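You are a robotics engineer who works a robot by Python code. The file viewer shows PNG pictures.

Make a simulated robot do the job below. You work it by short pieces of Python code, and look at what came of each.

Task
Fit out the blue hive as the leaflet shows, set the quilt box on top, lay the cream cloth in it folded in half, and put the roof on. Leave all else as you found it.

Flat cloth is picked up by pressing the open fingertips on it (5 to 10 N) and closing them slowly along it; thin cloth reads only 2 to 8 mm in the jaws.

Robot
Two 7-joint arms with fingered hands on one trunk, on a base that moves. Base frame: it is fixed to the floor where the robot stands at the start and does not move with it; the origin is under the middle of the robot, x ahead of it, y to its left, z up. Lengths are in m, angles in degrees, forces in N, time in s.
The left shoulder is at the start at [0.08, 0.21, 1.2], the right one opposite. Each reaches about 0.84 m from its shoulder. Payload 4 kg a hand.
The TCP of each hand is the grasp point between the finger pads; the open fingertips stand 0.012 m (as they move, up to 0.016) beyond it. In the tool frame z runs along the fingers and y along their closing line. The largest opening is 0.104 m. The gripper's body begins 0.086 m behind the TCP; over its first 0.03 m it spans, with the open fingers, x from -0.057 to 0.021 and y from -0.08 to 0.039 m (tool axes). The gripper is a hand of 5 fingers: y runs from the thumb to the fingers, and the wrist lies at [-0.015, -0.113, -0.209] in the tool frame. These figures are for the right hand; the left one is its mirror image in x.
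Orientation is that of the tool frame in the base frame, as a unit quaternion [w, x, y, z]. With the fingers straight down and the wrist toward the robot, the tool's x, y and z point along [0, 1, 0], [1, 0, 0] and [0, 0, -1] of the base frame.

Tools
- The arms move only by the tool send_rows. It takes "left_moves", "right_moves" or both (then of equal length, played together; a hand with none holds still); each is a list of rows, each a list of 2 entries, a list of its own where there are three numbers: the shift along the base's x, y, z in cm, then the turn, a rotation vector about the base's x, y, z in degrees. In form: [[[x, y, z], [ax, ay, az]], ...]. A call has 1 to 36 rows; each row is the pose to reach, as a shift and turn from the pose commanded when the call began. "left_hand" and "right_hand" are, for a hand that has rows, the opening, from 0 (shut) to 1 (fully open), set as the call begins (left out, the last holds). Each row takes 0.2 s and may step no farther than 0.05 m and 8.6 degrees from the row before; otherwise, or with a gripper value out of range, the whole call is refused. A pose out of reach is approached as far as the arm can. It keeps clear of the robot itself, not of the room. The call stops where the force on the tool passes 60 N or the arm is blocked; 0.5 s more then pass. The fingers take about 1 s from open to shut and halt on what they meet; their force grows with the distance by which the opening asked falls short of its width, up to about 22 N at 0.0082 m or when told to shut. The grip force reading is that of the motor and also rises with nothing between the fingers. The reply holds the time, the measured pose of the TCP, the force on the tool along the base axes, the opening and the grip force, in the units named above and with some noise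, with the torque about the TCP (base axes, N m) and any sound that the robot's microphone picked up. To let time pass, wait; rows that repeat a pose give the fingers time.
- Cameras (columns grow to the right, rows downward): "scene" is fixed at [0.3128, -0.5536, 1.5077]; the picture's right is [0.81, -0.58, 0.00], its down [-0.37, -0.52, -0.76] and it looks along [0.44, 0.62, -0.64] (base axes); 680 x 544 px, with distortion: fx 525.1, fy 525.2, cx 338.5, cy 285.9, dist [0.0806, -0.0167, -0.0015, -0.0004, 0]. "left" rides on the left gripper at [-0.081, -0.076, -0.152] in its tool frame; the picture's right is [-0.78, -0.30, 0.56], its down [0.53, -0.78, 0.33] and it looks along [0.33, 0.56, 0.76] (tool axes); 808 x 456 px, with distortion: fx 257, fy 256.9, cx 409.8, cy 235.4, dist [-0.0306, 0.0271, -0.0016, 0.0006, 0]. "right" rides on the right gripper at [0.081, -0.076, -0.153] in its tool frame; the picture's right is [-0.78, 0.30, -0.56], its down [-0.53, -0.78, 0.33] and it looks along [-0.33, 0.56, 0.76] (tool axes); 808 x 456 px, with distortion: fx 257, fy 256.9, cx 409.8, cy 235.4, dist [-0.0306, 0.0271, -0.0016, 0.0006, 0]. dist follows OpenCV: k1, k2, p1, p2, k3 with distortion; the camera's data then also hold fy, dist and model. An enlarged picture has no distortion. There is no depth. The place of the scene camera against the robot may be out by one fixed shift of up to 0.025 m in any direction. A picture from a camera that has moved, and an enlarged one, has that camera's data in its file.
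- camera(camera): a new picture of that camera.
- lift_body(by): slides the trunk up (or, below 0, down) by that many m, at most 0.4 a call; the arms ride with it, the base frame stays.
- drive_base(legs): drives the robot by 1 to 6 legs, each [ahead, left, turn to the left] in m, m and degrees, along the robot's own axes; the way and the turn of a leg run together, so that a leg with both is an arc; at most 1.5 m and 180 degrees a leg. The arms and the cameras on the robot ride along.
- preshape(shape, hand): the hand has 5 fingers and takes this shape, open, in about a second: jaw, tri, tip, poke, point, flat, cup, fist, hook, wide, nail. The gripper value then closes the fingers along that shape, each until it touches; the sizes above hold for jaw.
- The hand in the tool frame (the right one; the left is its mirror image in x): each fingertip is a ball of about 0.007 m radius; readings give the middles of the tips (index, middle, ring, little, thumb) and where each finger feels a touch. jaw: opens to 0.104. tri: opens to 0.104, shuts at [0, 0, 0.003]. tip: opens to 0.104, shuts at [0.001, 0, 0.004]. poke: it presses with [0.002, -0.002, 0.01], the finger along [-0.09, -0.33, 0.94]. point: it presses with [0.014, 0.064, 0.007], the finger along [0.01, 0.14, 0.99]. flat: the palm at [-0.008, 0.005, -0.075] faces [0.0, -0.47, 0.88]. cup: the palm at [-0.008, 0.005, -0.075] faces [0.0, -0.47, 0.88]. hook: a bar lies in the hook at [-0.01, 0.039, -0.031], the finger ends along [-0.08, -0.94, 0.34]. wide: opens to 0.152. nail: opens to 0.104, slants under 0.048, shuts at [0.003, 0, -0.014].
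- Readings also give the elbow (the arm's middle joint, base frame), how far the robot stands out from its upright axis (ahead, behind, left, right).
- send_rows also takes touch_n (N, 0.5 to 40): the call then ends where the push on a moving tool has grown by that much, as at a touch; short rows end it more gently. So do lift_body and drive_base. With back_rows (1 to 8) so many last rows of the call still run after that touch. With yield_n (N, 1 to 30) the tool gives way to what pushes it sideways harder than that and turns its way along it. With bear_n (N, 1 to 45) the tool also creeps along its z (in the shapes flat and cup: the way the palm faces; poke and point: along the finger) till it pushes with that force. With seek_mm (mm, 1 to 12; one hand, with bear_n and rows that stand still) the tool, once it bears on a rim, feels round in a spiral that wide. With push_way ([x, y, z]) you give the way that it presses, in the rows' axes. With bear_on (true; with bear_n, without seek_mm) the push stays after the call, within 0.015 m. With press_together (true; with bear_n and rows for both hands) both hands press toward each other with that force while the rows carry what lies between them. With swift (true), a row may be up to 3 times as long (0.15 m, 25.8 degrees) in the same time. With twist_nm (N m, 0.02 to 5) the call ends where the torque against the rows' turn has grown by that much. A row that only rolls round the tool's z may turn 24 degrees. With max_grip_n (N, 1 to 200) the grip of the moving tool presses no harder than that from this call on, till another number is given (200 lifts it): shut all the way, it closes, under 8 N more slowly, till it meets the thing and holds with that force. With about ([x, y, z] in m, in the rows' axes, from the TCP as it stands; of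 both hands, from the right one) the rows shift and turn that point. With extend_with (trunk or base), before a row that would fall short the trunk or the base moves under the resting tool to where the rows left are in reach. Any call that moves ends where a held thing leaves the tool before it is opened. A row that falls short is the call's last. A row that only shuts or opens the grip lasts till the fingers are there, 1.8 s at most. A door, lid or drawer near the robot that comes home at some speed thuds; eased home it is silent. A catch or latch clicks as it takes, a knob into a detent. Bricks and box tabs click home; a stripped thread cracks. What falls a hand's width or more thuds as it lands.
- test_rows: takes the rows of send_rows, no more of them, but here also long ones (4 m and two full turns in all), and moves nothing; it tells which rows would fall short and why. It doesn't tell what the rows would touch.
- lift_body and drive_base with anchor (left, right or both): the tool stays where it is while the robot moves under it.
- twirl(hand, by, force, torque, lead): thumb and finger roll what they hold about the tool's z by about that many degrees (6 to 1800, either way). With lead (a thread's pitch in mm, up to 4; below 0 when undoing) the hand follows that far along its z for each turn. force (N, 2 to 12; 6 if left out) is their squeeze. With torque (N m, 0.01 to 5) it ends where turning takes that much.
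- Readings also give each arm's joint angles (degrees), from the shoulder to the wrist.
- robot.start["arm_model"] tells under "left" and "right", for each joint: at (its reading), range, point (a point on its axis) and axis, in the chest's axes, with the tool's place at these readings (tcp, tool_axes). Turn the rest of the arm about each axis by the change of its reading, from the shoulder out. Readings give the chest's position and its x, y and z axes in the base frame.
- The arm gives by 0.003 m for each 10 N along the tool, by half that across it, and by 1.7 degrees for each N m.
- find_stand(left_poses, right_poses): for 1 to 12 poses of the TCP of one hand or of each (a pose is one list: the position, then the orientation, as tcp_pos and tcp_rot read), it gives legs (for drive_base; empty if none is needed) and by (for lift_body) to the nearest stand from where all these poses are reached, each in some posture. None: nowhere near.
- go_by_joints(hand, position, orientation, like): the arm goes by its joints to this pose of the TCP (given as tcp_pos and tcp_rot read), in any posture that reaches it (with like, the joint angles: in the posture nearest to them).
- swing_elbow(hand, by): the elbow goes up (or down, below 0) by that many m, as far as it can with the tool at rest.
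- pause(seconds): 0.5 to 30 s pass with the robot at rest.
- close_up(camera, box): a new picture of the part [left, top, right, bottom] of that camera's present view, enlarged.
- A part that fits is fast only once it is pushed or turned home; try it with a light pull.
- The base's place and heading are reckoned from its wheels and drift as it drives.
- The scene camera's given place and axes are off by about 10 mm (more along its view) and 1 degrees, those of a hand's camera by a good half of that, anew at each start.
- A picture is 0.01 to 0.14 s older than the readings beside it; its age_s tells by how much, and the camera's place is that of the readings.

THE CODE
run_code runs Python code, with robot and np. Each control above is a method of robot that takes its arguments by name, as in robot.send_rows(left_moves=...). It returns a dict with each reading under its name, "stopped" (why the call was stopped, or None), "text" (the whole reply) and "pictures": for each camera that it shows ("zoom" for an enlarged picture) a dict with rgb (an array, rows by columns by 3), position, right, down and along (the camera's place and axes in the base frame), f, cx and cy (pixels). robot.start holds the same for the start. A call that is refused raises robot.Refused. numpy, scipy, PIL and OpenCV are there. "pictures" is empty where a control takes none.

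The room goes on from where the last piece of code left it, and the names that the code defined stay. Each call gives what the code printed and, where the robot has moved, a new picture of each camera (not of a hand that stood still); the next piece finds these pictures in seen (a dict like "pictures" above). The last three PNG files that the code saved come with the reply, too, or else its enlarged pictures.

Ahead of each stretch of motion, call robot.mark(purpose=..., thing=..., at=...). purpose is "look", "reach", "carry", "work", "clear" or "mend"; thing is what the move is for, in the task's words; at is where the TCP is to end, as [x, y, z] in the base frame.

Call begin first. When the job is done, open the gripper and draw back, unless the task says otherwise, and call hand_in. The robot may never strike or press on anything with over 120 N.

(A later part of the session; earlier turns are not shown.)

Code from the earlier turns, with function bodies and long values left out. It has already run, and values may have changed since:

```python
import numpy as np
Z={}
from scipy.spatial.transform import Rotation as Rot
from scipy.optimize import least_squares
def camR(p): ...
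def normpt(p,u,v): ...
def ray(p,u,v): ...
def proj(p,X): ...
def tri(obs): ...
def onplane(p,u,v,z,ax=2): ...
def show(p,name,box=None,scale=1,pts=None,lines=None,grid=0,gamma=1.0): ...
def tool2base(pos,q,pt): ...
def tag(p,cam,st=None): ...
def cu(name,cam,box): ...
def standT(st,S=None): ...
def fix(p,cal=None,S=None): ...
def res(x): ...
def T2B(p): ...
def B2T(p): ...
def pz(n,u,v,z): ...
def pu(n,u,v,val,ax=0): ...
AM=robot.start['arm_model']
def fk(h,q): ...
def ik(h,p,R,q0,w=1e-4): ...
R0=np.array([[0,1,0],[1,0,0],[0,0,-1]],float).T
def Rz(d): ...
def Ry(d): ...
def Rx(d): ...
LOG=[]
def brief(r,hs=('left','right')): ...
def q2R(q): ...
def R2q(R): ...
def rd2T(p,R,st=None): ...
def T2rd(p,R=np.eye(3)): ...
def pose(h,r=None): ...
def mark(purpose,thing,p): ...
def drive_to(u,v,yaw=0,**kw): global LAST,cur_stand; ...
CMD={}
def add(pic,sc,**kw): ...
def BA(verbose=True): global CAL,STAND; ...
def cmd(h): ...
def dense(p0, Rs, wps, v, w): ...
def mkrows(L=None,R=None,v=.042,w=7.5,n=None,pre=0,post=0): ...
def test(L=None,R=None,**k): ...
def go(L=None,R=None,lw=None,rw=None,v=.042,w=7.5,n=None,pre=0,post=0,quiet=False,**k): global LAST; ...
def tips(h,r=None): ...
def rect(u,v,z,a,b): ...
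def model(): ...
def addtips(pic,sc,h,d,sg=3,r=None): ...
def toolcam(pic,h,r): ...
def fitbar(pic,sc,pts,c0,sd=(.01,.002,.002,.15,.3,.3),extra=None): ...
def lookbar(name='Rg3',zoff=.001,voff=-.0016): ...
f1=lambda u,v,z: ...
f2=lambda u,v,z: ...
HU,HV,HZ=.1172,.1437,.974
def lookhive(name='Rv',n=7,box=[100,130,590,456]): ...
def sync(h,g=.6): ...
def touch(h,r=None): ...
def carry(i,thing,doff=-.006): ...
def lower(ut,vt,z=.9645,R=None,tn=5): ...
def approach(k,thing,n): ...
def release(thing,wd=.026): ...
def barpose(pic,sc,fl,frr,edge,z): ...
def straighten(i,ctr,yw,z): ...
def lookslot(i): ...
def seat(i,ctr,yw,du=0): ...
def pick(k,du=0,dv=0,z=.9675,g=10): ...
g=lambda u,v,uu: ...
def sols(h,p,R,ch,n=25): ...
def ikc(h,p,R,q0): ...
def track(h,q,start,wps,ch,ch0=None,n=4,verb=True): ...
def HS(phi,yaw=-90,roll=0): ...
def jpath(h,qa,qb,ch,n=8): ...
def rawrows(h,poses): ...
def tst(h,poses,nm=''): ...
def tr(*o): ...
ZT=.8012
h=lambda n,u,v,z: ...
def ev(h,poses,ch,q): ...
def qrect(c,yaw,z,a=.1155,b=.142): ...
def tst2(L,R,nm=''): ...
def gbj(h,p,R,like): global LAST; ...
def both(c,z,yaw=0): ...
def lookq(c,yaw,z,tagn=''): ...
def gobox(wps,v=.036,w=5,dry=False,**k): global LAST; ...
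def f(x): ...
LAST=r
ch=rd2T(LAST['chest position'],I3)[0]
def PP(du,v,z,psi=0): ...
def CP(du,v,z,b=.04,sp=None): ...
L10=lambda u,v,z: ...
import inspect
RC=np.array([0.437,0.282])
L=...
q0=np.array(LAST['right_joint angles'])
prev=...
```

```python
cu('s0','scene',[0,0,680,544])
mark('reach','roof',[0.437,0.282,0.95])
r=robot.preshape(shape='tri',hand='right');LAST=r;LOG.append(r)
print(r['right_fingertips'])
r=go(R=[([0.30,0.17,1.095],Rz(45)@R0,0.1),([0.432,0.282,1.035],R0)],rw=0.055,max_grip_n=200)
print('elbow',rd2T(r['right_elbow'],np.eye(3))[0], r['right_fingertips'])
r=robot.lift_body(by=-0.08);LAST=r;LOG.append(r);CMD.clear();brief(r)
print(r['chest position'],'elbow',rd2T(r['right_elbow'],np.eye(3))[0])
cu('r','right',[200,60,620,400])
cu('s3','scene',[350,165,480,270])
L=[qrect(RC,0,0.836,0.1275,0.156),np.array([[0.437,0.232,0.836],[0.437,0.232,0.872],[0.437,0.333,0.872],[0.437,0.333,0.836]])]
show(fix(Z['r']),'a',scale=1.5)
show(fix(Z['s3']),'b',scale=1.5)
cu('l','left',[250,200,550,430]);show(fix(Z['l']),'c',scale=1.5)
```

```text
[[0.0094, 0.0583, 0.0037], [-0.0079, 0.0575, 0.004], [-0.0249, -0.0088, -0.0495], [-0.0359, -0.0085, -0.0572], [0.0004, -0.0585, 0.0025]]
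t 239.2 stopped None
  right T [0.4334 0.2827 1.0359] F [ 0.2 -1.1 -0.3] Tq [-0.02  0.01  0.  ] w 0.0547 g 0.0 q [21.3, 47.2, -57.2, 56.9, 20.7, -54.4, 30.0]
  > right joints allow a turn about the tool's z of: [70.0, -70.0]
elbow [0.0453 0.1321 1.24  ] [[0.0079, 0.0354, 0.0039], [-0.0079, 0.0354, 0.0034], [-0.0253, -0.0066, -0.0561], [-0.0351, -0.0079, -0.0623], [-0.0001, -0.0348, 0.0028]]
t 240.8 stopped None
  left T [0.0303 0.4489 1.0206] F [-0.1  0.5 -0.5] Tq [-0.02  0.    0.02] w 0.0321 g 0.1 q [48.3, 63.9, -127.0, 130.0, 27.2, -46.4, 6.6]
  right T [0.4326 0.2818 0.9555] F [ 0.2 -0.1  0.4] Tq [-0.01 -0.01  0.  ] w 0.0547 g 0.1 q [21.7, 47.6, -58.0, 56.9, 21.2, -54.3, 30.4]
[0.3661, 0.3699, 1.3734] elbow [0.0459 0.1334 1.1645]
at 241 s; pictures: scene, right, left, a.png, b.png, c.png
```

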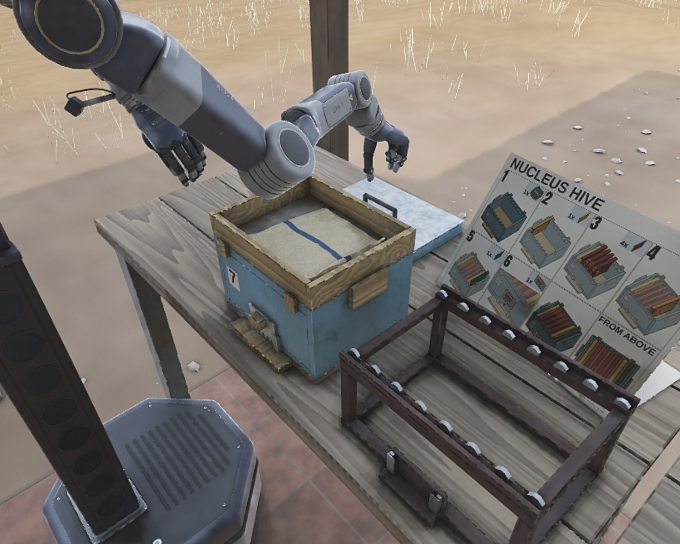

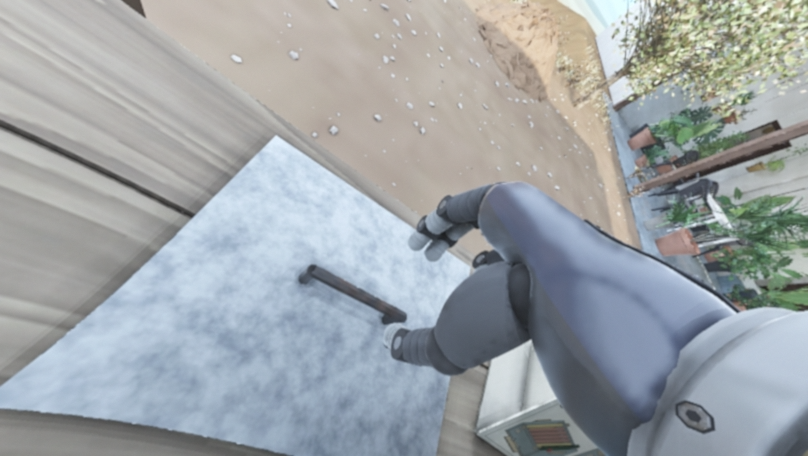

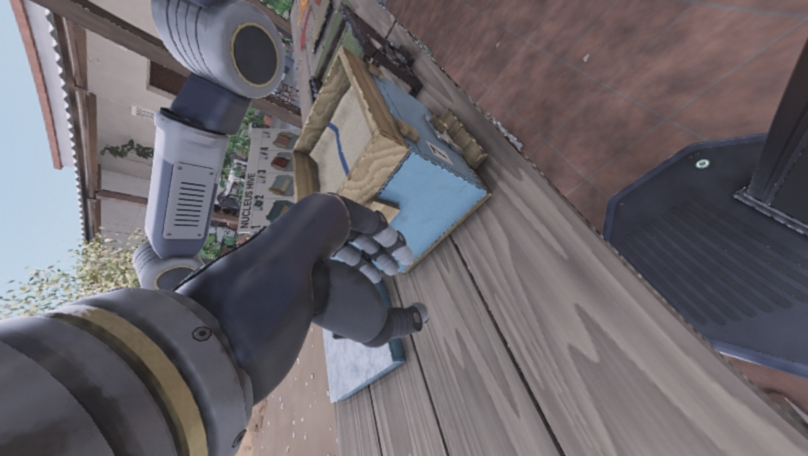

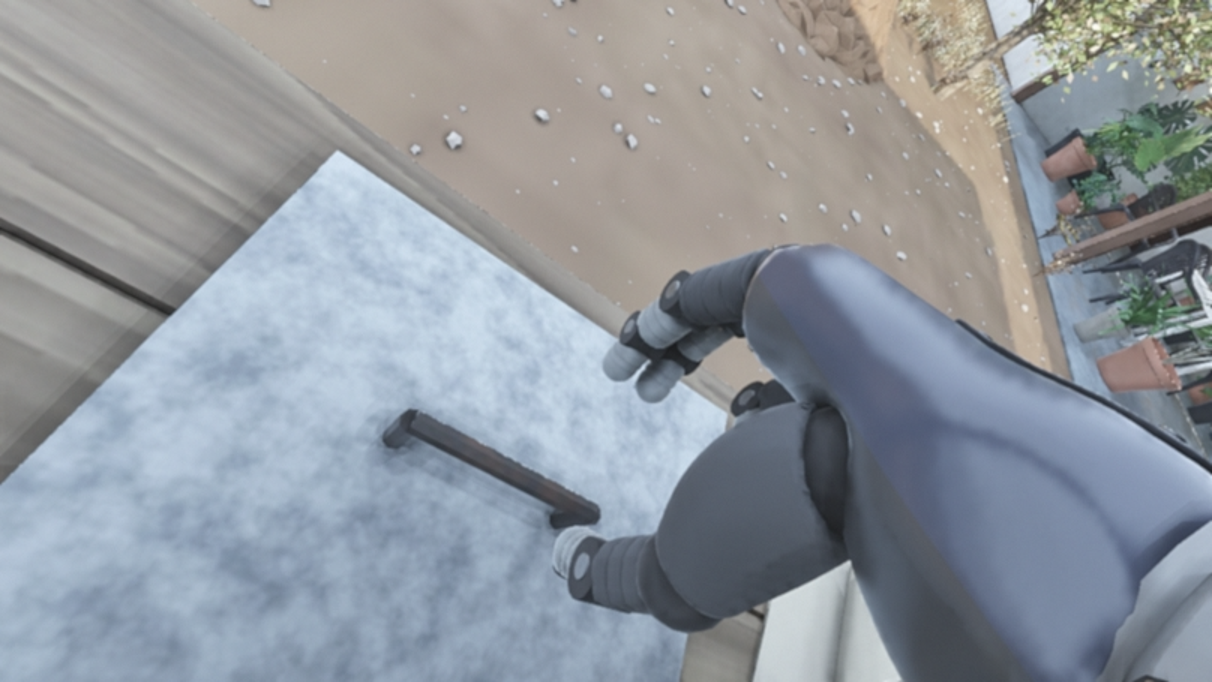

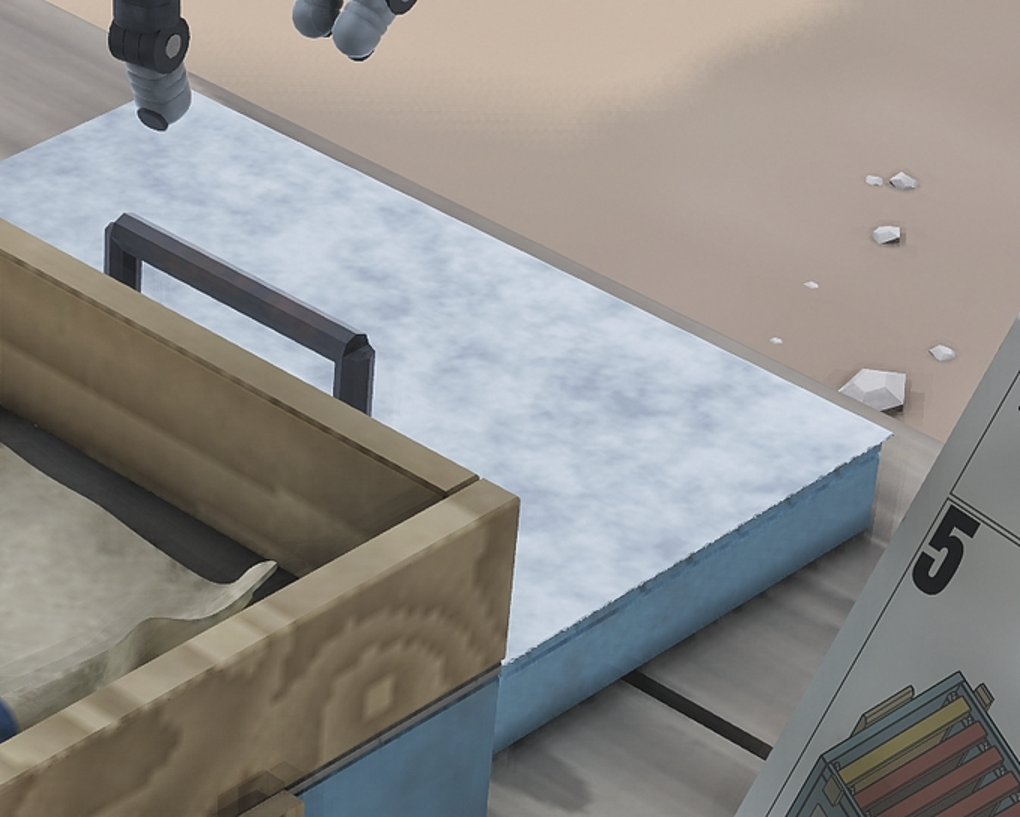

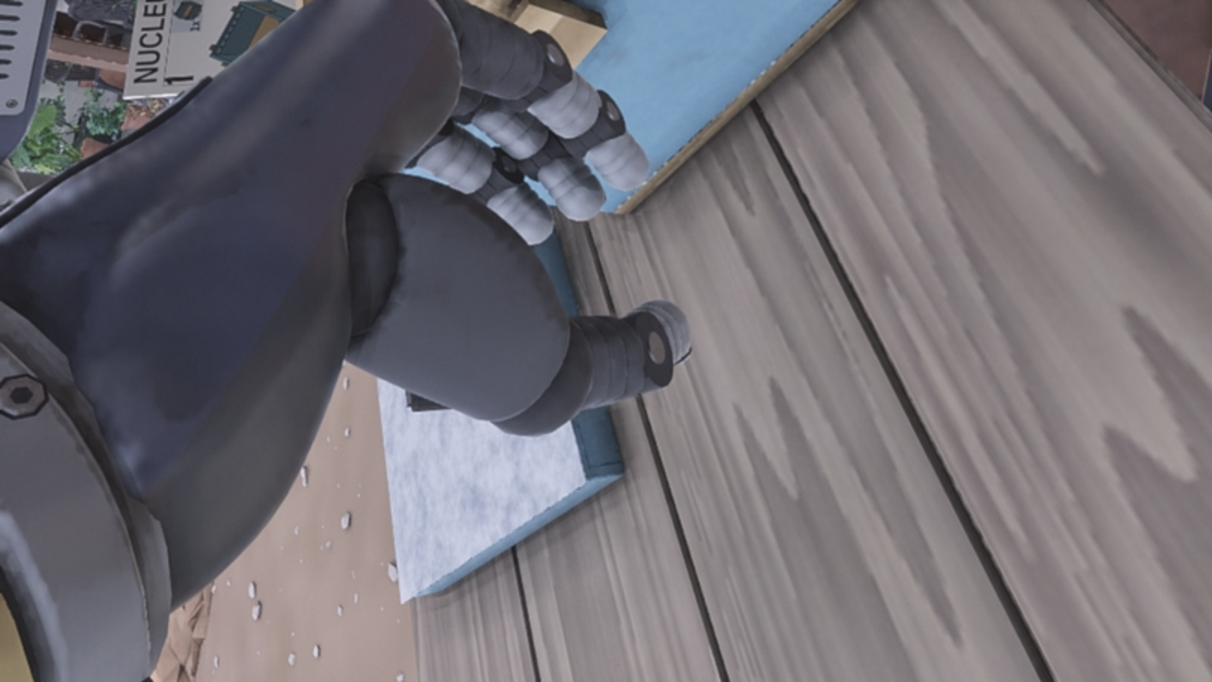

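```python
print('left top',tr(('s3',1.5,124,230),('r',1.5,411,423),('l',1.5,411,405)))
print('left top',tr(('s3',1.5,124,230),('r',1.5,411,423)))
print('right top',tr(('s3',1.5,355,350),('r',1.5,590,512)))
print('far-left corner',tr(('r',1.5,336,151),('l',1.5,401,602)))
print('far-right',h('s3',892,434,.835),h('s3',892,434,.833))
for z in (.833,.836): print(z,h('r',336,151,z),h('l',401,602,z),h('l',586,479,z),h('r',0,482,z),h('r',725,412,z),h('r',681,681,z),h('s3',505,662,z),h('s3',200,93,z),h('s3',0,160,z),h('s3',135,97,z))
print('post feet',h('r',392,438,.835),h('r',559,520,.835))
print('bottom corner',h('l',623,474,ZT),h('s3',871,528,ZT),h('s3',495,752,ZT))
cu('r2','right',[280,240,430,350]);show(fix(Z['r2']),'a',scale=1.5)
cu('r3','right',[0,100,520,456]);show(fix(Z['r3']),'b',scale=1.5)
```

```text
left top (array([0.4367, 0.3368, 0.8704]), array([0.0029, 0.0041, 0.0029]))
left top (array([0.4383, 0.3386, 0.8659]), array([0.0026, 0.0026]))
right top (array([0.4405, 0.2384, 0.8661]), array([0.0016, 0.0016]))
far-left corner (array([0.5567, 0.4454, 0.84  ]), array([0.002, 0.002]))
far-right [0.5656 0.1272 0.835 ] [0.5683 0.129  0.833 ]
0.833 [0.5635 0.4495 0.833 ] [0.5684 0.4421 0.833 ] [0.3057 0.4378 0.833 ] [0.3599 0.4471 0.833 ] [0.5692 0.1379 0.833 ] [0.388  0.1304 0.833 ] [0.3923 0.1285 0.833 ] [0.5661 0.4299 0.833 ] [0.4829 0.4424 0.833 ] [0.5475 0.4433 0.833 ]
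0.836 [0.5612 0.4486 0.836 ] [0.5621 0.443  0.836 ] [0.3019 0.4387 0.836 ] [0.3599 0.4462 0.836 ] [0.5669 0.1405 0.836 ] [0.3876 0.133  0.836 ] [0.3891 0.1258 0.836 ] [0.5621 0.4259 0.836 ] [0.4793 0.4384 0.836 ] [0.5436 0.4393 0.836 ]
post feet [0.4349 0.3412 0.835 ] [0.437  0.2402 0.835 ]
bottom corner [0.3077 0.4379 0.8012] [0.5633 0.1278 0.8012] [0.3916 0.1285 0.8012]
at 241 s; pictures: a.png, b.png
```

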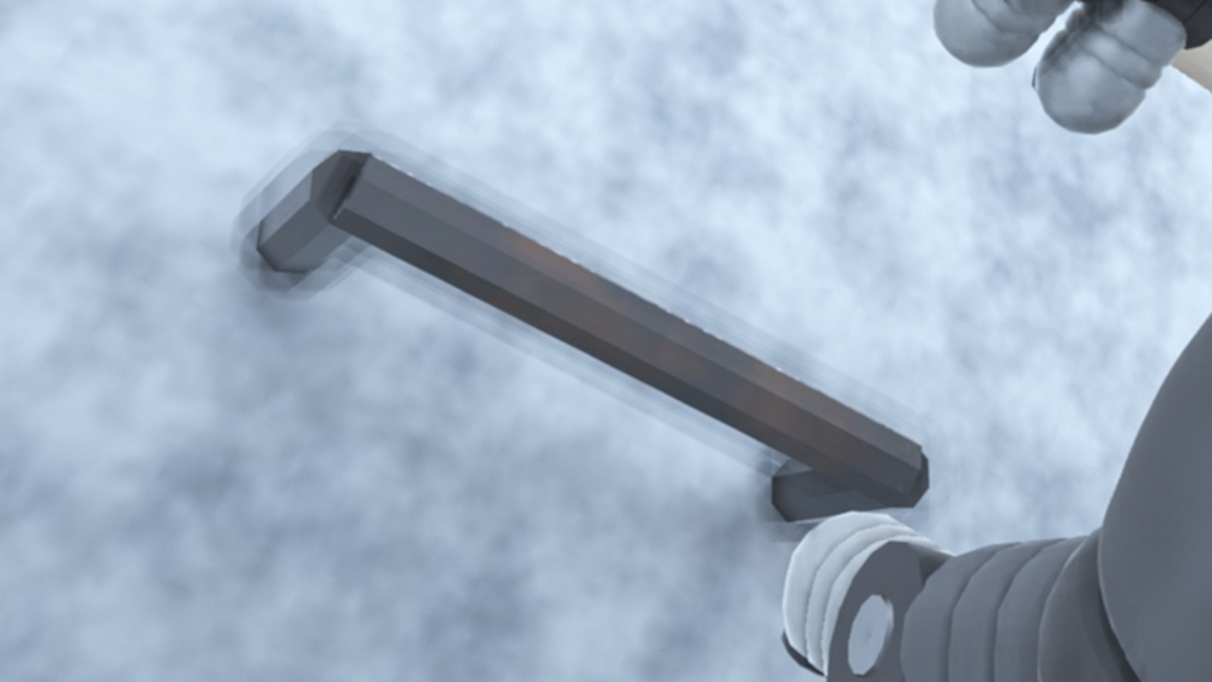

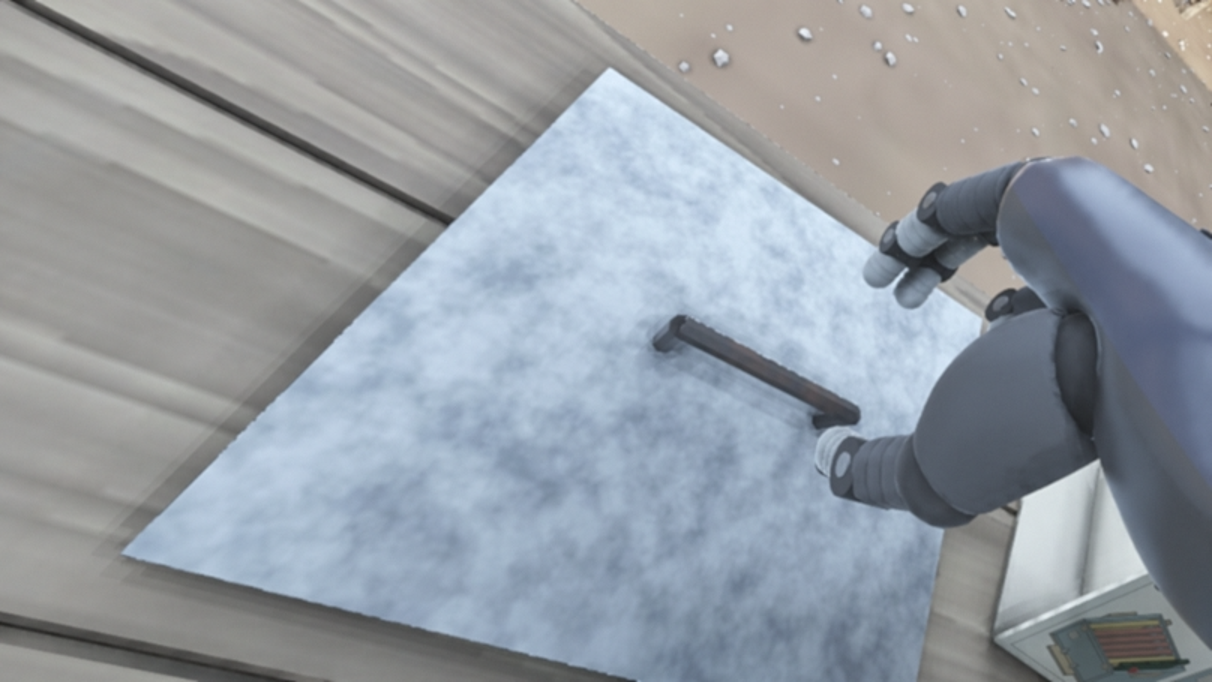

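```python
for z in (.832,.834,.836):
    print(z,'corners',h('r3',609,67,z),h('r3',122,553,z),'near edge',h('r3',632,680,z),'right edge',h('r3',918,680,z),h('r3',942,530,z),'far edge',h('r3',980,317,z))
    print('   feet',h('r2',286,247,z),h('r2',798,496,z))
for z in (.864,.867,.870,.873):
    print(z,'bar ends',h('r2',352,184,z),h('r2',912,476,z),'scene',h('s3',124,230,z),h('s3',355,350,z))
print('bar width',np.linalg.norm(h('r2',620,279,.868)-h('r2',583,353,.868)))
print(pose('right'))
C=np.array([0.4355,0.289])
def roofl(c,yaw,zt,a=0.130,b=0.1585,hh=0.034):
    Rm=Rz(yaw);c3=np.r_[c[:2],zt];P=lambda x,y,z:c3+Rm@np.array([x,y,z])
    seg=lambda A,B:np.linspace(A,B,8)
    top=[P(a,b,0),P(a,-b,0),P(-a,-b,0),P(-a,b,0),P(a,b,0)]
    hd=[P(0,.05,0),P(0,.05,hh),P(0,-.05,hh),P(0,-.05,0)]
    return [(top[i],top[i+1]) for i in range(4)]+[(hd[i],hd[i+1]) for i in range(3)]
```

```text
0.832 corners [0.5652 0.4499 0.832 ] [0.3043 0.4456 0.832 ] near edge [0.3064 0.2799 0.832 ] right edge [0.3365 0.1291 0.832 ] [0.412  0.1329 0.832 ] far edge [0.5705 0.1368 0.832 ]
   feet [0.4345 0.3403 0.832 ] [0.4369 0.2389 0.832 ]
0.834 corners [0.5637 0.4493 0.834 ] [0.3048 0.445  0.834 ] near edge [0.3068 0.2805 0.834 ] right edge [0.3367 0.1308 0.834 ] [0.4116 0.1346 0.834 ] far edge [0.5689 0.1385 0.834 ]
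   feet [0.4339 0.3405 0.834 ] [0.4363 0.2398 0.834 ]
0.836 corners [0.5622 0.4486 0.836 ] [0.3052 0.4444 0.836 ] near edge [0.3072 0.2811 0.836 ] right edge [0.3369 0.1325 0.836 ] [0.4112 0.1363 0.836 ] far edge [0.5674 0.1402 0.836 ]
   feet [0.4334 0.3406 0.836 ] [0.4357 0.2407 0.836 ]
0.864 bar ends [0.4382 0.3396 0.864 ] [0.4396 0.2348 0.864 ] scene [0.4436 0.3406 0.864 ] [0.4452 0.2408 0.864 ]
0.867 bar ends [0.4372 0.3399 0.867 ] [0.4386 0.2364 0.867 ] scene [0.44   0.3369 0.867 ] [0.4415 0.2375 0.867 ]
0.87 bar ends [0.4363 0.3402 0.87  ] [0.4376 0.238  0.87  ] scene [0.4363 0.3332 0.87  ] [0.4379 0.2342 0.87  ]
0.873 bar ends [0.4353 0.3405 0.873 ] [0.4366 0.2396 0.873 ] scene [0.4327 0.3294 0.873 ] [0.4342 0.231  0.873 ]
bar width 0.012948312739021492
(array([0.4326, 0.2818, 0.9555]), array([[ 0.0012,  1.    , -0.0012],
       [ 1.    , -0.0012,  0.0043],
       [ 0.0043, -0.0012, -1.    ]]))
at 241 s; pictures: none, as the robot has not moved
```

```python
RG=Rz(0.8)@R0
PG=np.array([0.4362,0.2893,0.863])
mark('reach','roof',PG)
test(R=[([0.4362,0.2893,0.91],RG),(PG,RG)],v=0.03)
r=go(R=[([0.4362,0.2893,0.91],RG),(PG,RG)],v=0.03,rw=0.036)
print('elbow',rd2T(r['right_elbow'],np.eye(3))[0]);print(tips('right'))
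cu('r','right',[300,170,560,400]);show(fix(Z['r']),'a',scale=1.5)
cu('s3','scene',[330,140,460,250]);show(fix(Z['s3']),'b',scale=1.5)
```

```text
5 rows: every row is in reach
right fingertips at the last pose, as now bent (base frame): [[1.071, 0.297, 0.859], [1.072, 0.281, 0.86], [1.032, 0.26, 0.919], [1.033, 0.249, 0.925], [1.002, 0.281, 0.86]]
t 242.5 stopped None
  right T [0.4363 0.289  0.8616] F [-0.2  0.6  0.5] Tq [-0.01 -0.03  0.05] w 0.0374 g 0.1 q [12.7, 45.9, -56.7, 36.5, 20.7, -36.9, 29.9]
  > right joints allow a turn about the tool's z of: [50.0, -10.0]
elbow [0.0516 0.1619 1.1559]
[[0.4606 0.2974 0.8574]
 [0.4618 0.282  0.8576]
 [0.4296 0.2642 0.917 ]
 [0.4294 0.2521 0.9241]
 [0.4103 0.2884 0.8581]]
at 242 s; pictures: scene, right, a.png, b.png
```

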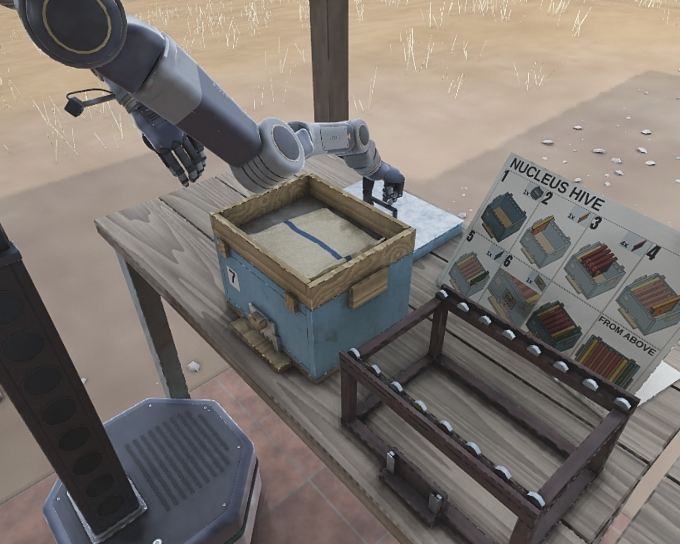

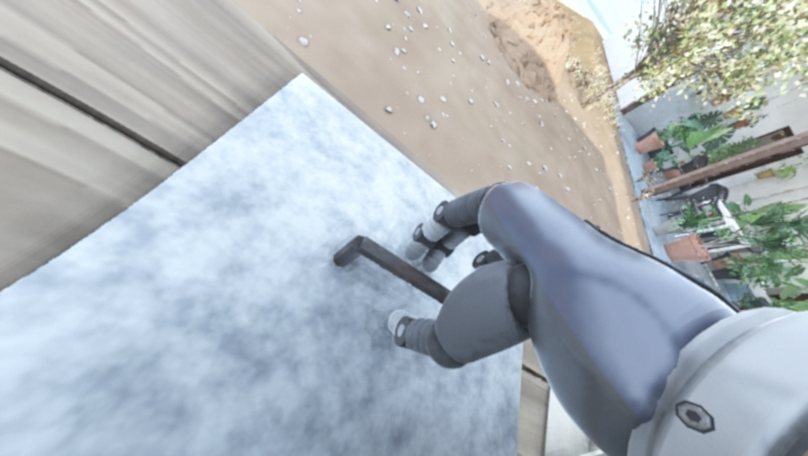

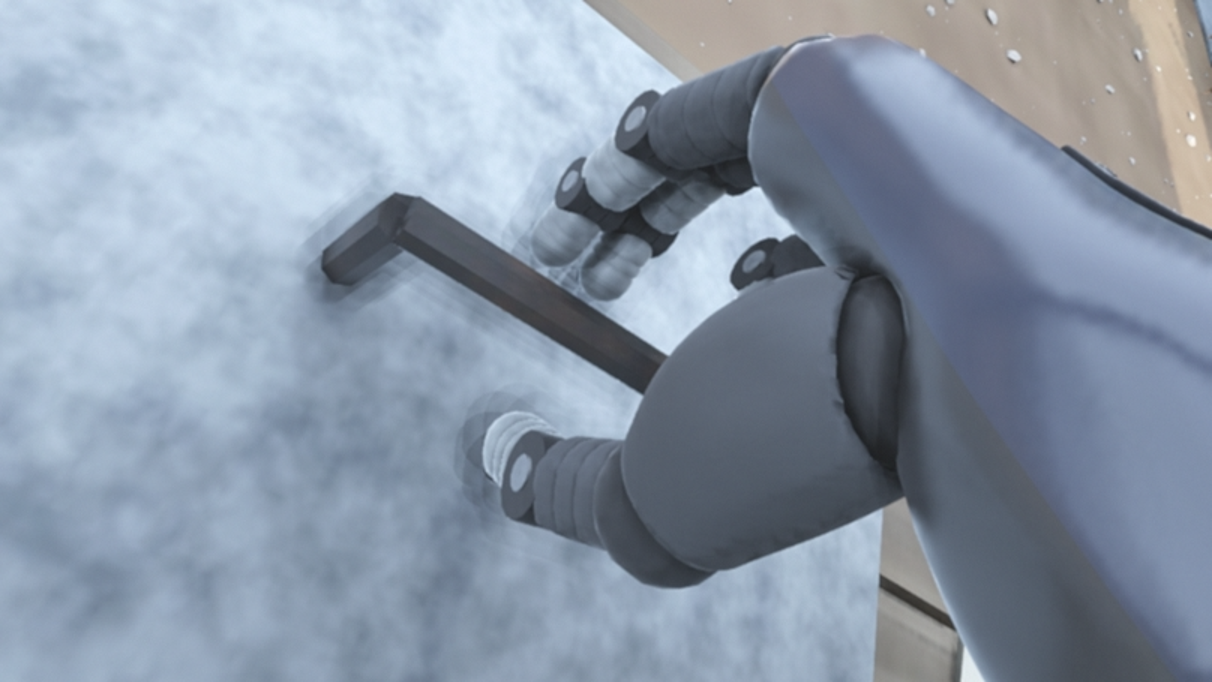

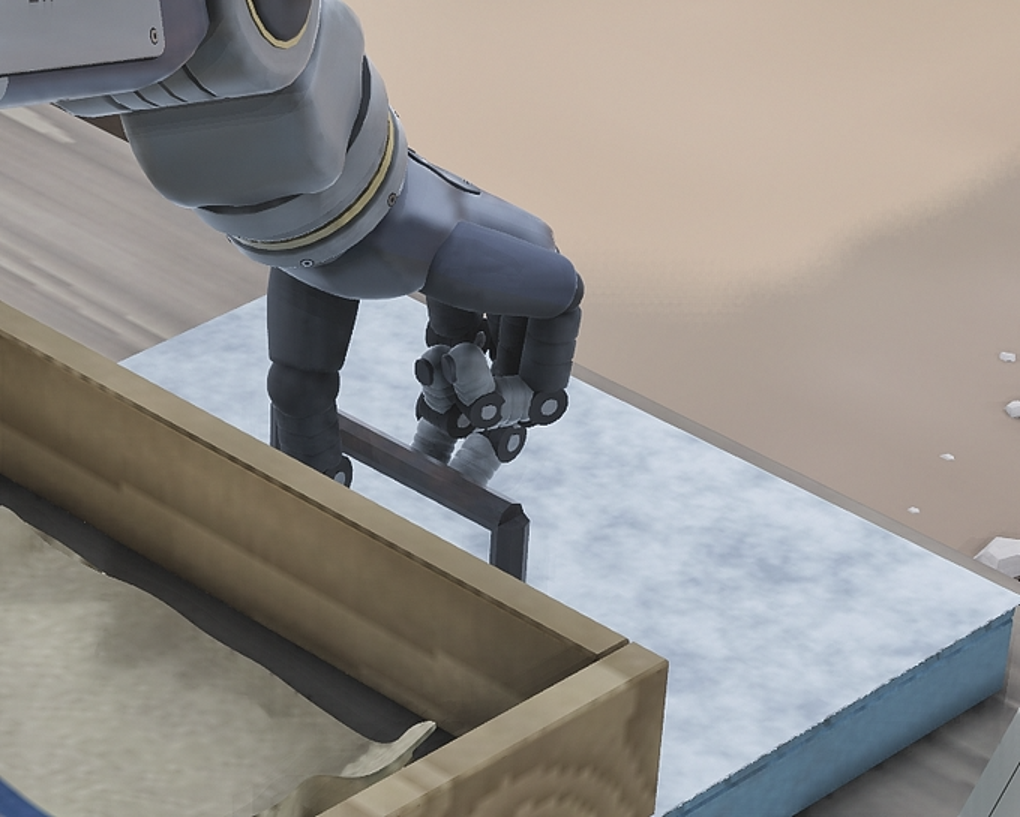

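```python
print('left top',tr(('r2',1.5,352,184),('r',1.5,402,218)))
print('left top upper',tr(('r2',1.5,372,153),('r',1.5,418,197)),tr(('r2',1.5,341,150),('r',1.5,395,193)),tr(('r2',1.5,334,218),('r',1.5,393,241)))
print('foot',tr(('r2',1.5,257,250),('r',1.5,321,267)),tr(('r2',1.5,276,271),('r',1.5,333,283)))
for z in (.866,.869,.872): print(z,h('r',402,218,z),h('r',655,374,z))
# distal joints of the fingers in the tool frame
p,R=pose('right')
print('index DIP', pu(fix(Z['r']),(571+.5)/1.5-.5,(180+.5)/1.5-.5,0.47) if 0 else '')
for vv in (0.304,0.306):
    o=B2T(fix(Z['r'])['position']);a=h('r',571,180,0.86);d=a-o;X=o+d*(vv-o[1])/d[1];print('idx DIP',R.T@(X-p))
for vv in (0.296,0.298):
    a=h('r',520,470,0.86);d=a-o;X=o+d*(vv-o[1])/d[1];print('thumb IP',R.T@(X-p))
print(LAST['right_fingertips'])
```

```text
left top (array([0.4375, 0.3405, 0.8673]), array([0.0007, 0.0007]))
left top upper (array([0.4413, 0.3407, 0.8719]), array([0.0005, 0.0005])) (array([0.4405, 0.3446, 0.8693]), array([0.0008, 0.0008])) (array([0.4317, 0.3401, 0.8677]), array([0.0005, 0.0005]))
foot (array([0.4315, 0.345 , 0.8354]), array([0.001, 0.001])) (array([0.4305, 0.3405, 0.8333]), array([0.0008, 0.0008]))
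0.866 [0.4385 0.3408 0.866 ] [0.4402 0.2667 0.866 ]
0.869 [0.4369 0.3414 0.869 ] [0.4385 0.2689 0.869 ]
0.872 [0.4353 0.3421 0.872 ] [0.4369 0.2711 0.872 ]
index DIP 
idx DIP [0.0141 0.0433 0.0023]
idx DIP [ 0.0162  0.0398 -0.0021]
thumb IP [ 0.0076 -0.0335 -0.0086]
thumb IP [ 0.0096 -0.0346 -0.0123]
[[0.0079, 0.0245, 0.0041], [-0.0075, 0.0254, 0.004], [-0.0249, -0.0073, -0.0553], [-0.037, -0.0077, -0.0623], [-0.0001, -0.026, 0.0035]]
at 242 s; pictures: none, as the robot has not moved
```

```python
sync('right',1.0)
PG=np.array([0.4372,0.289,0.8675])
mark('reach','roof',PG)
r=go(R=[(PG,RG)],rw=0.022,n=1)
r=go(R=[(PG,RG)],rw=0.0,n=1,post=1,max_grip_n=22)
print(r['right_fingertips'])
cu('r','right',[300,170,560,400]);show(fix(Z['r']),'a',scale=1.5)
cu('s3','scene',[330,140,460,250]);show(fix(Z['s3']),'b',scale=1.5)
```

```text
t 243.2 stopped None
  right T [0.4369 0.2905 0.8693] F [-0.3  0.   0. ] Tq [ 0.04 -0.03  0.  ] w 0.0266 g 6.9 q [13.1, 45.9, -56.5, 37.9, 20.0, -38.4, 30.7]
  > right joints allow a turn about the tool's z of: [50.0, -20.0]
t 245.8 stopped None
  right T [0.4378 0.2899 0.8702] F [ 0.4 -1.4  0.1] Tq [0.03 0.04 0.05] w 0.001 g 22.9 q [13.1, 46.0, -56.5, 38.0, 20.0, -38.5, 30.7]
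  > right_touch: [[0.0101, 0.0043, -0.0069], [-0.0096, 0.0069, -0.0045], -, -, [0.0011, -0.0023, -0.0069]]
  > right joints allow a turn about the tool's z of: [50.0, -20.0]
[[0.011, 0.0034, 0.0039], [-0.0111, 0.0025, 0.0019], [-0.0253, -0.0055, -0.0651], [-0.0366, -0.006, -0.07], [0.0002, -0.0024, 0.0007]]
at 246 s; pictures: scene, right, a.png, b.png
```

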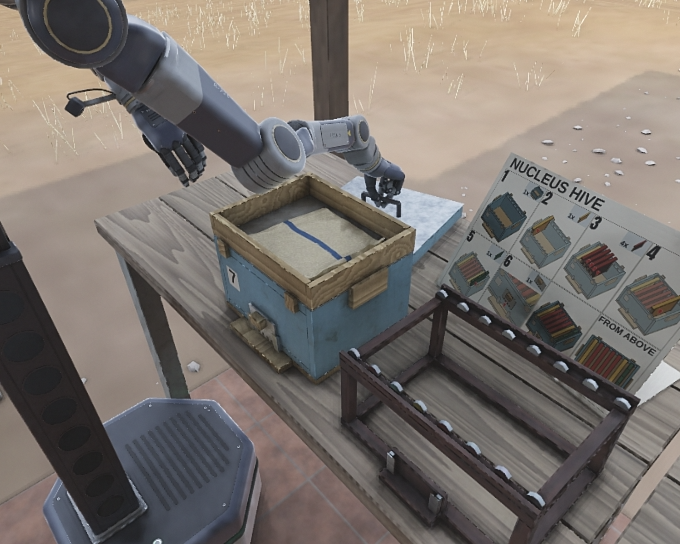

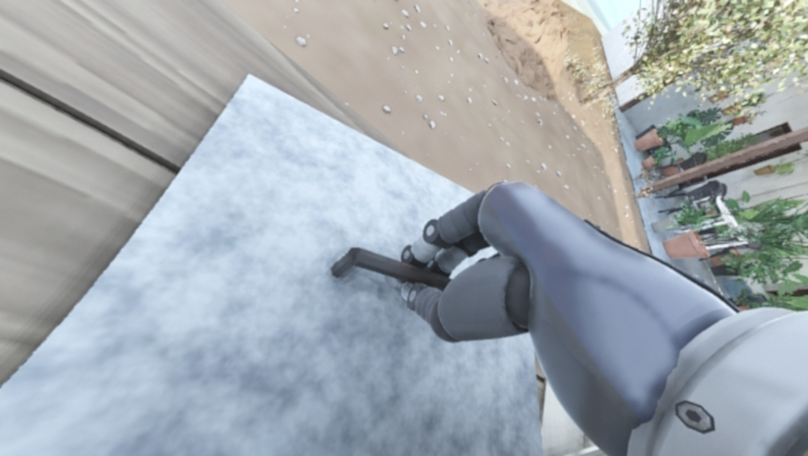

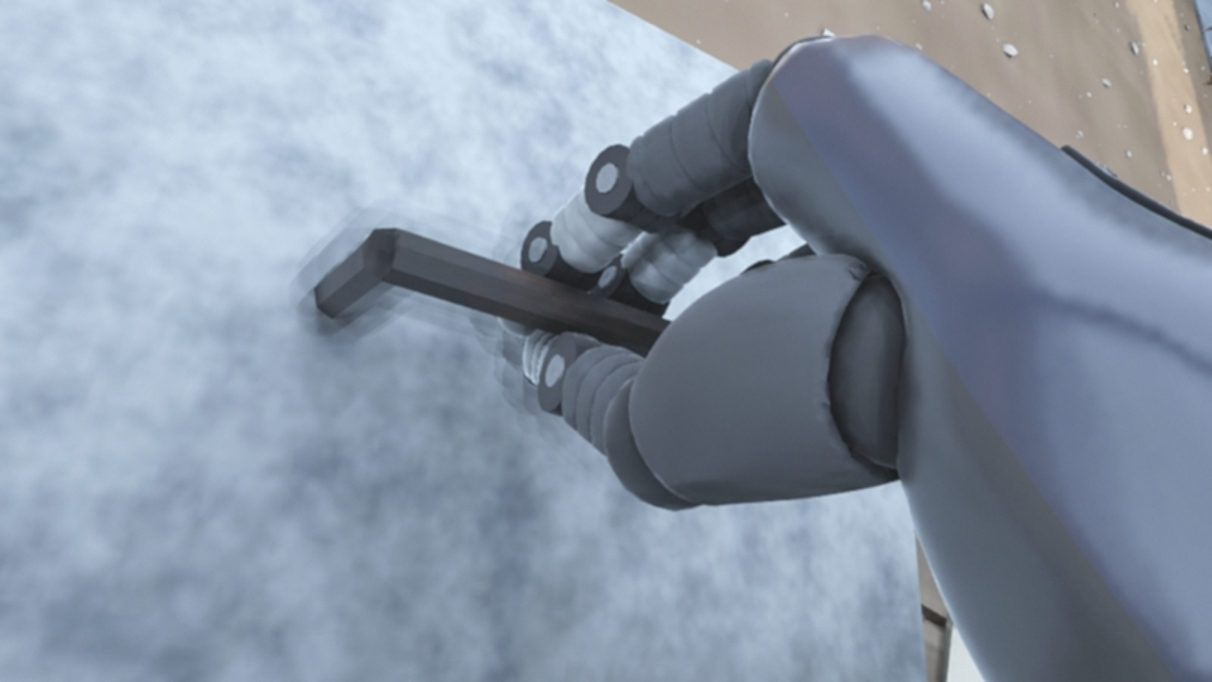

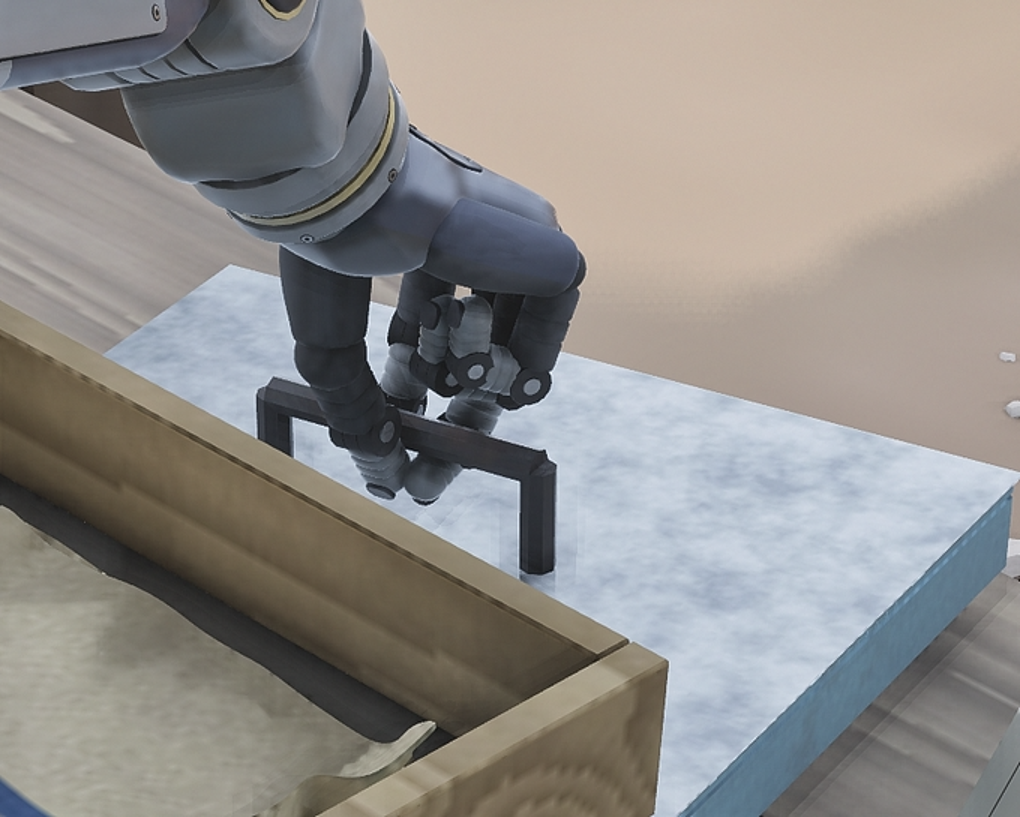

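```python
cu('rA','right',[0,0,620,456]);show(fix(Z['rA']),'a',scale=1.5)
cu('s3','scene',[320,140,480,270]);show(fix(Z['s3']),'b',scale=1.5)
cu('l','left',[250,200,550,430]);show(fix(Z['l']),'c',scale=1.5)
```

```text
at 246 s; pictures: a.png, b.png, c.png
```

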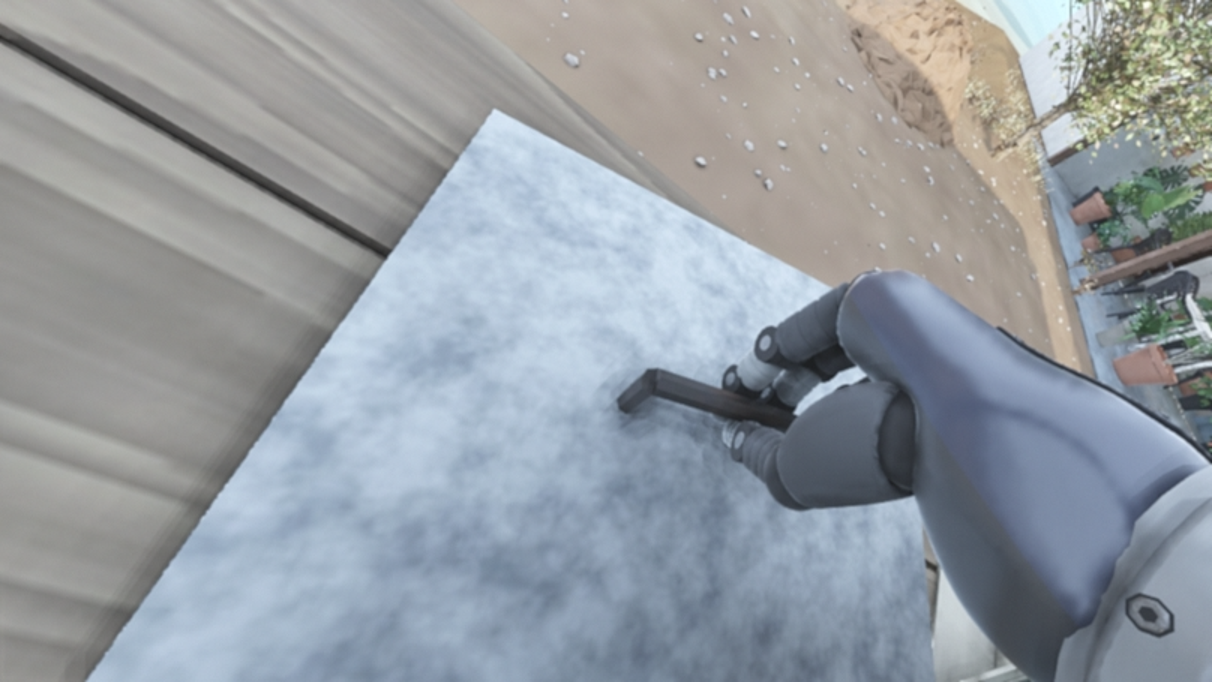

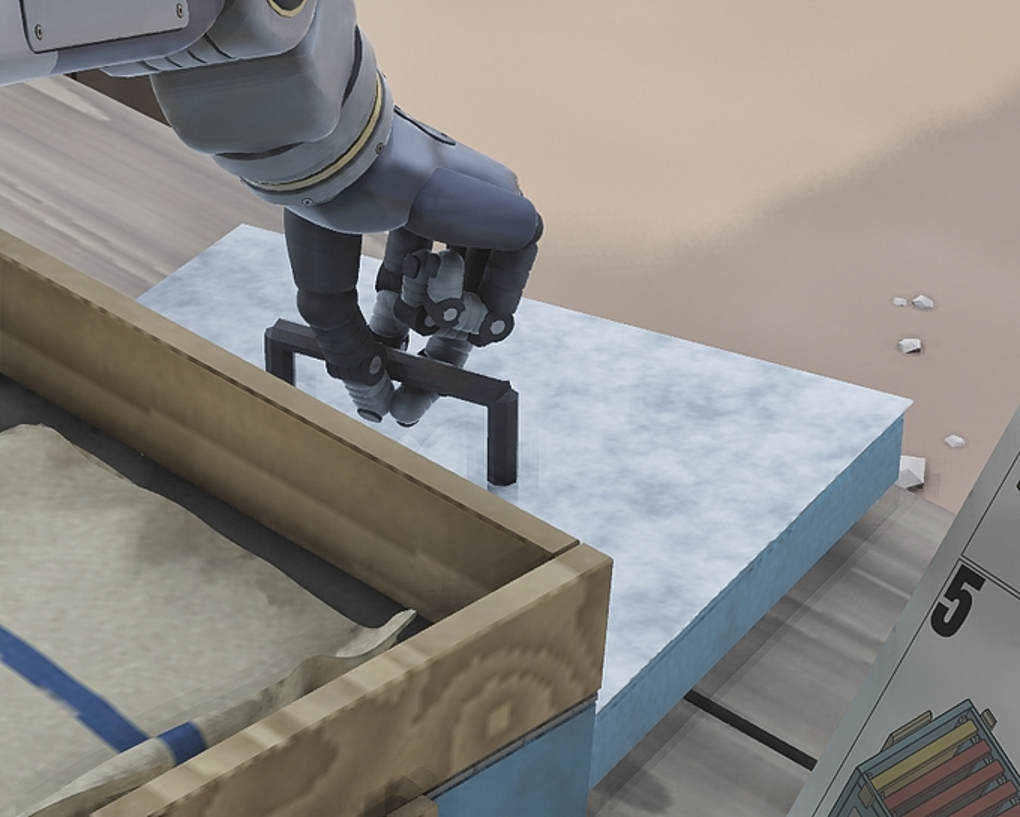

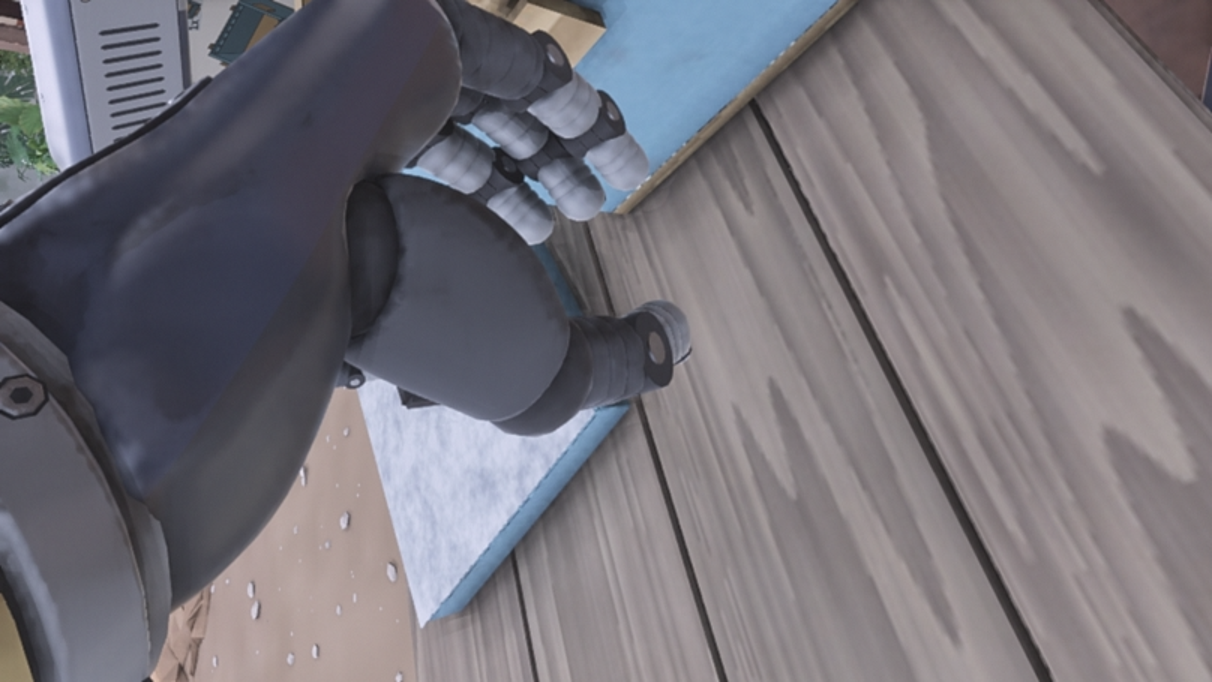

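```python
RA,RB,RH=0.130,0.158,0.0335
RP=dict(FL=[RA,RB,0],FR=[RA,-RB,0],NR=[-RA,-RB,0],NL=[-RA,RB,0],hl=[0,.051,RH],hr=[0,-.051,RH],fl=[0,.051,0],fr=[0,-.051,0])
RE=dict(far=('FL','FR'),right=('FR','NR'),near=('NR','NL'),left=('NL','FL'),bar=('hl','hr'))
def rpose(x): return x[:3],Rot.from_euler('xyz',x[3:6],degrees=True).as_matrix()
def fitroof(obs,x0,off=None,prior=None):
    cams={n:fix(Z[n]) for n in set(o[0] for o in obs)}
    def f(x):
        c,R=rpose(x);res=[]
        for n,k,u,v in obs:
            o=np.array((off or {}).get(n,[0,0,0]));px=np.array([(u+.5)/1.5-.5,(v+.5)/1.5-.5]);cam=cams[n]
            W=lambda kk:c+R@np.array(RP[kk])+o
            sc=np.linalg.norm(T2B(c)-cam['position'])/cam['f']*1000
            if k in RP: res+=list((proj(cam,T2B(np.array([W(k)])))[0]-px)*sc)
            else:
                A,B=W(RE[k][0]),W(RE[k][1]);Q=proj(cam,T2B(np.array([A*.55+B*.45,A*.45+B*.55])));d=Q[1]-Q[0];d/=np.linalg.norm(d)
                res.append(((px-Q[0])@np.array([-d[1],d[0]]))*sc)
        if prior is not None: res+=list((x-x0)*prior)
        return np.array(res)
    s=least_squares(f,x0,x_scale=[.001]*3+[.3]*3)
    print('roof',s.x[:3].round(4),'rpy',s.x[3:].round(2),'res',s.fun.round(1));return s.x
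def rlines(x,o=(0,0,0)):
    c,R=rpose(x);W=lambda k:c+R@np.array(RP[k])+o
    top=np.array([W(k) for k in ('FL','FR','NR','NL','FL')])
    bot=np.array([c+o+R@(np.array(RP[k])*[(RA-.002)/RA,(RB-.002)/RB,1]+[0,0,-.033]) for k in ('FL','FR','NR','NL','FL')])
    return [T2B(top),T2B(bot),T2B(np.array([W(k) for k in ('fl','hl','hr','fr')]))]
oR=[('rA','FL',494,109),('rA','left',88,680),('rA','far',832,288),('rA','right',935,680),('rA','right',921,525),('rA','hl',654,381),('rA','fl',627,403),('rA','bar',780,417)]
oS=[('s3','FL',241,224),('s3','FR',912,401),('s3','right',597,711),('s3','left',137,300),('s3','hl',281,338),('s3','hr',503,397),('s3','fr',503,479)]
oL=[('l','FL',421,627),('l','left',595,411),('l','far',358,390)]
x0=np.array([.437,.289,.85,0,0,15.])
xr=fitroof(oR,x0);xs=fitroof(oS,x0)
xa=fitroof(oR+oS+oL,x0,off={'s3':[0,-.005,0],'l':[0,-.005,0]})
c,R=rpose(xa);print((rlines(xa)[1] is not None) and B2T(rlines(xa)[1]).round(3))
p,Rh=pose('right');print('bar in tool',Rh.T@(c+R@[0,0,RH]-p))
```

```text
roof [0.4431 0.2884 0.8422] rpy [-2.66  0.17 13.37] res [-0.5 -0.2 -0.1 -0.6  0.5 -0.1 -0.4 -0.5  1.1 -1.5 -1.9]
roof [0.4504 0.2917 0.8365] rpy [-3.16  0.09 12.98] res [ 0.3  0.3 -0.1 -0.3 -0.3  0.4 -0.8 -0.4  0.8  1.3  0.4 -0.4]
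roof [0.4422 0.2883 0.8435] rpy [-3.08  0.   13.14] res [-0.1 -0.2  1.1 -0.   2.   1.6 -0.6  0.   1.2 -1.  -2.5 -0.4 -0.6  2.3 -0.6  2.2  1.4 -1.  -0.6  1.8  1.4  1.4 -0.1  1.2  1.1  1.7 -1.8]
[[0.532 0.467 0.802]
 [0.603 0.164 0.819]
 [0.353 0.106 0.819]
 [0.283 0.409 0.802]
 [0.532 0.467 0.802]]
bar in tool [ 0.0001  0.004  -0.0068]
at 246 s; pictures: none, as the robot has not moved
```

```python
mark('carry','roof',[0.4372,0.289,0.95])
r=robot.lift_body(by=0.04);LAST=r;LOG.append(r);CMD.clear();brief(r)
print(r['right_fingertips'])
cu('rA','right',[0,0,620,456]);show(fix(Z['rA']),'a',scale=1.5)
cu('s3','scene',[320,140,480,270]);show(fix(Z['s3']),'b',scale=1.5)
cu('l','left',[250,200,550,430]);show(fix(Z['l']),'c',scale=1.5)
```

```text
t 247.0 stopped None
  left T [0.0324 0.4493 1.0586] F [ 0.8 -0.5 -0.2] Tq [ 0.01 -0.06  0.01] w 0.0321 g 0.1 q [48.4, 63.6, -127.1, 129.7, 27.0, -46.4, 6.3]
  right T [0.4375 0.2896 0.9104] F [ 0.9 -0.3 -5.6] Tq [0.03 0.02 0.03] w 0.0021 g 21.9 q [13.6, 46.3, -57.9, 38.5, 20.8, -38.8, 31.2]
  > right_touch: [[0.003, 0.0056, -0.0036], -, -, -, [-0.001, -0.0008, -0.0026]]
[[0.0041, 0.0051, 0.0035], [-0.011, 0.0018, 0.0025], [-0.0253, -0.0042, -0.0667], [-0.0376, -0.0062, -0.0716], [-0.0028, -0.0026, 0.002]]
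at 247 s; pictures: scene, right, left, a.png, b.png, c.png
```

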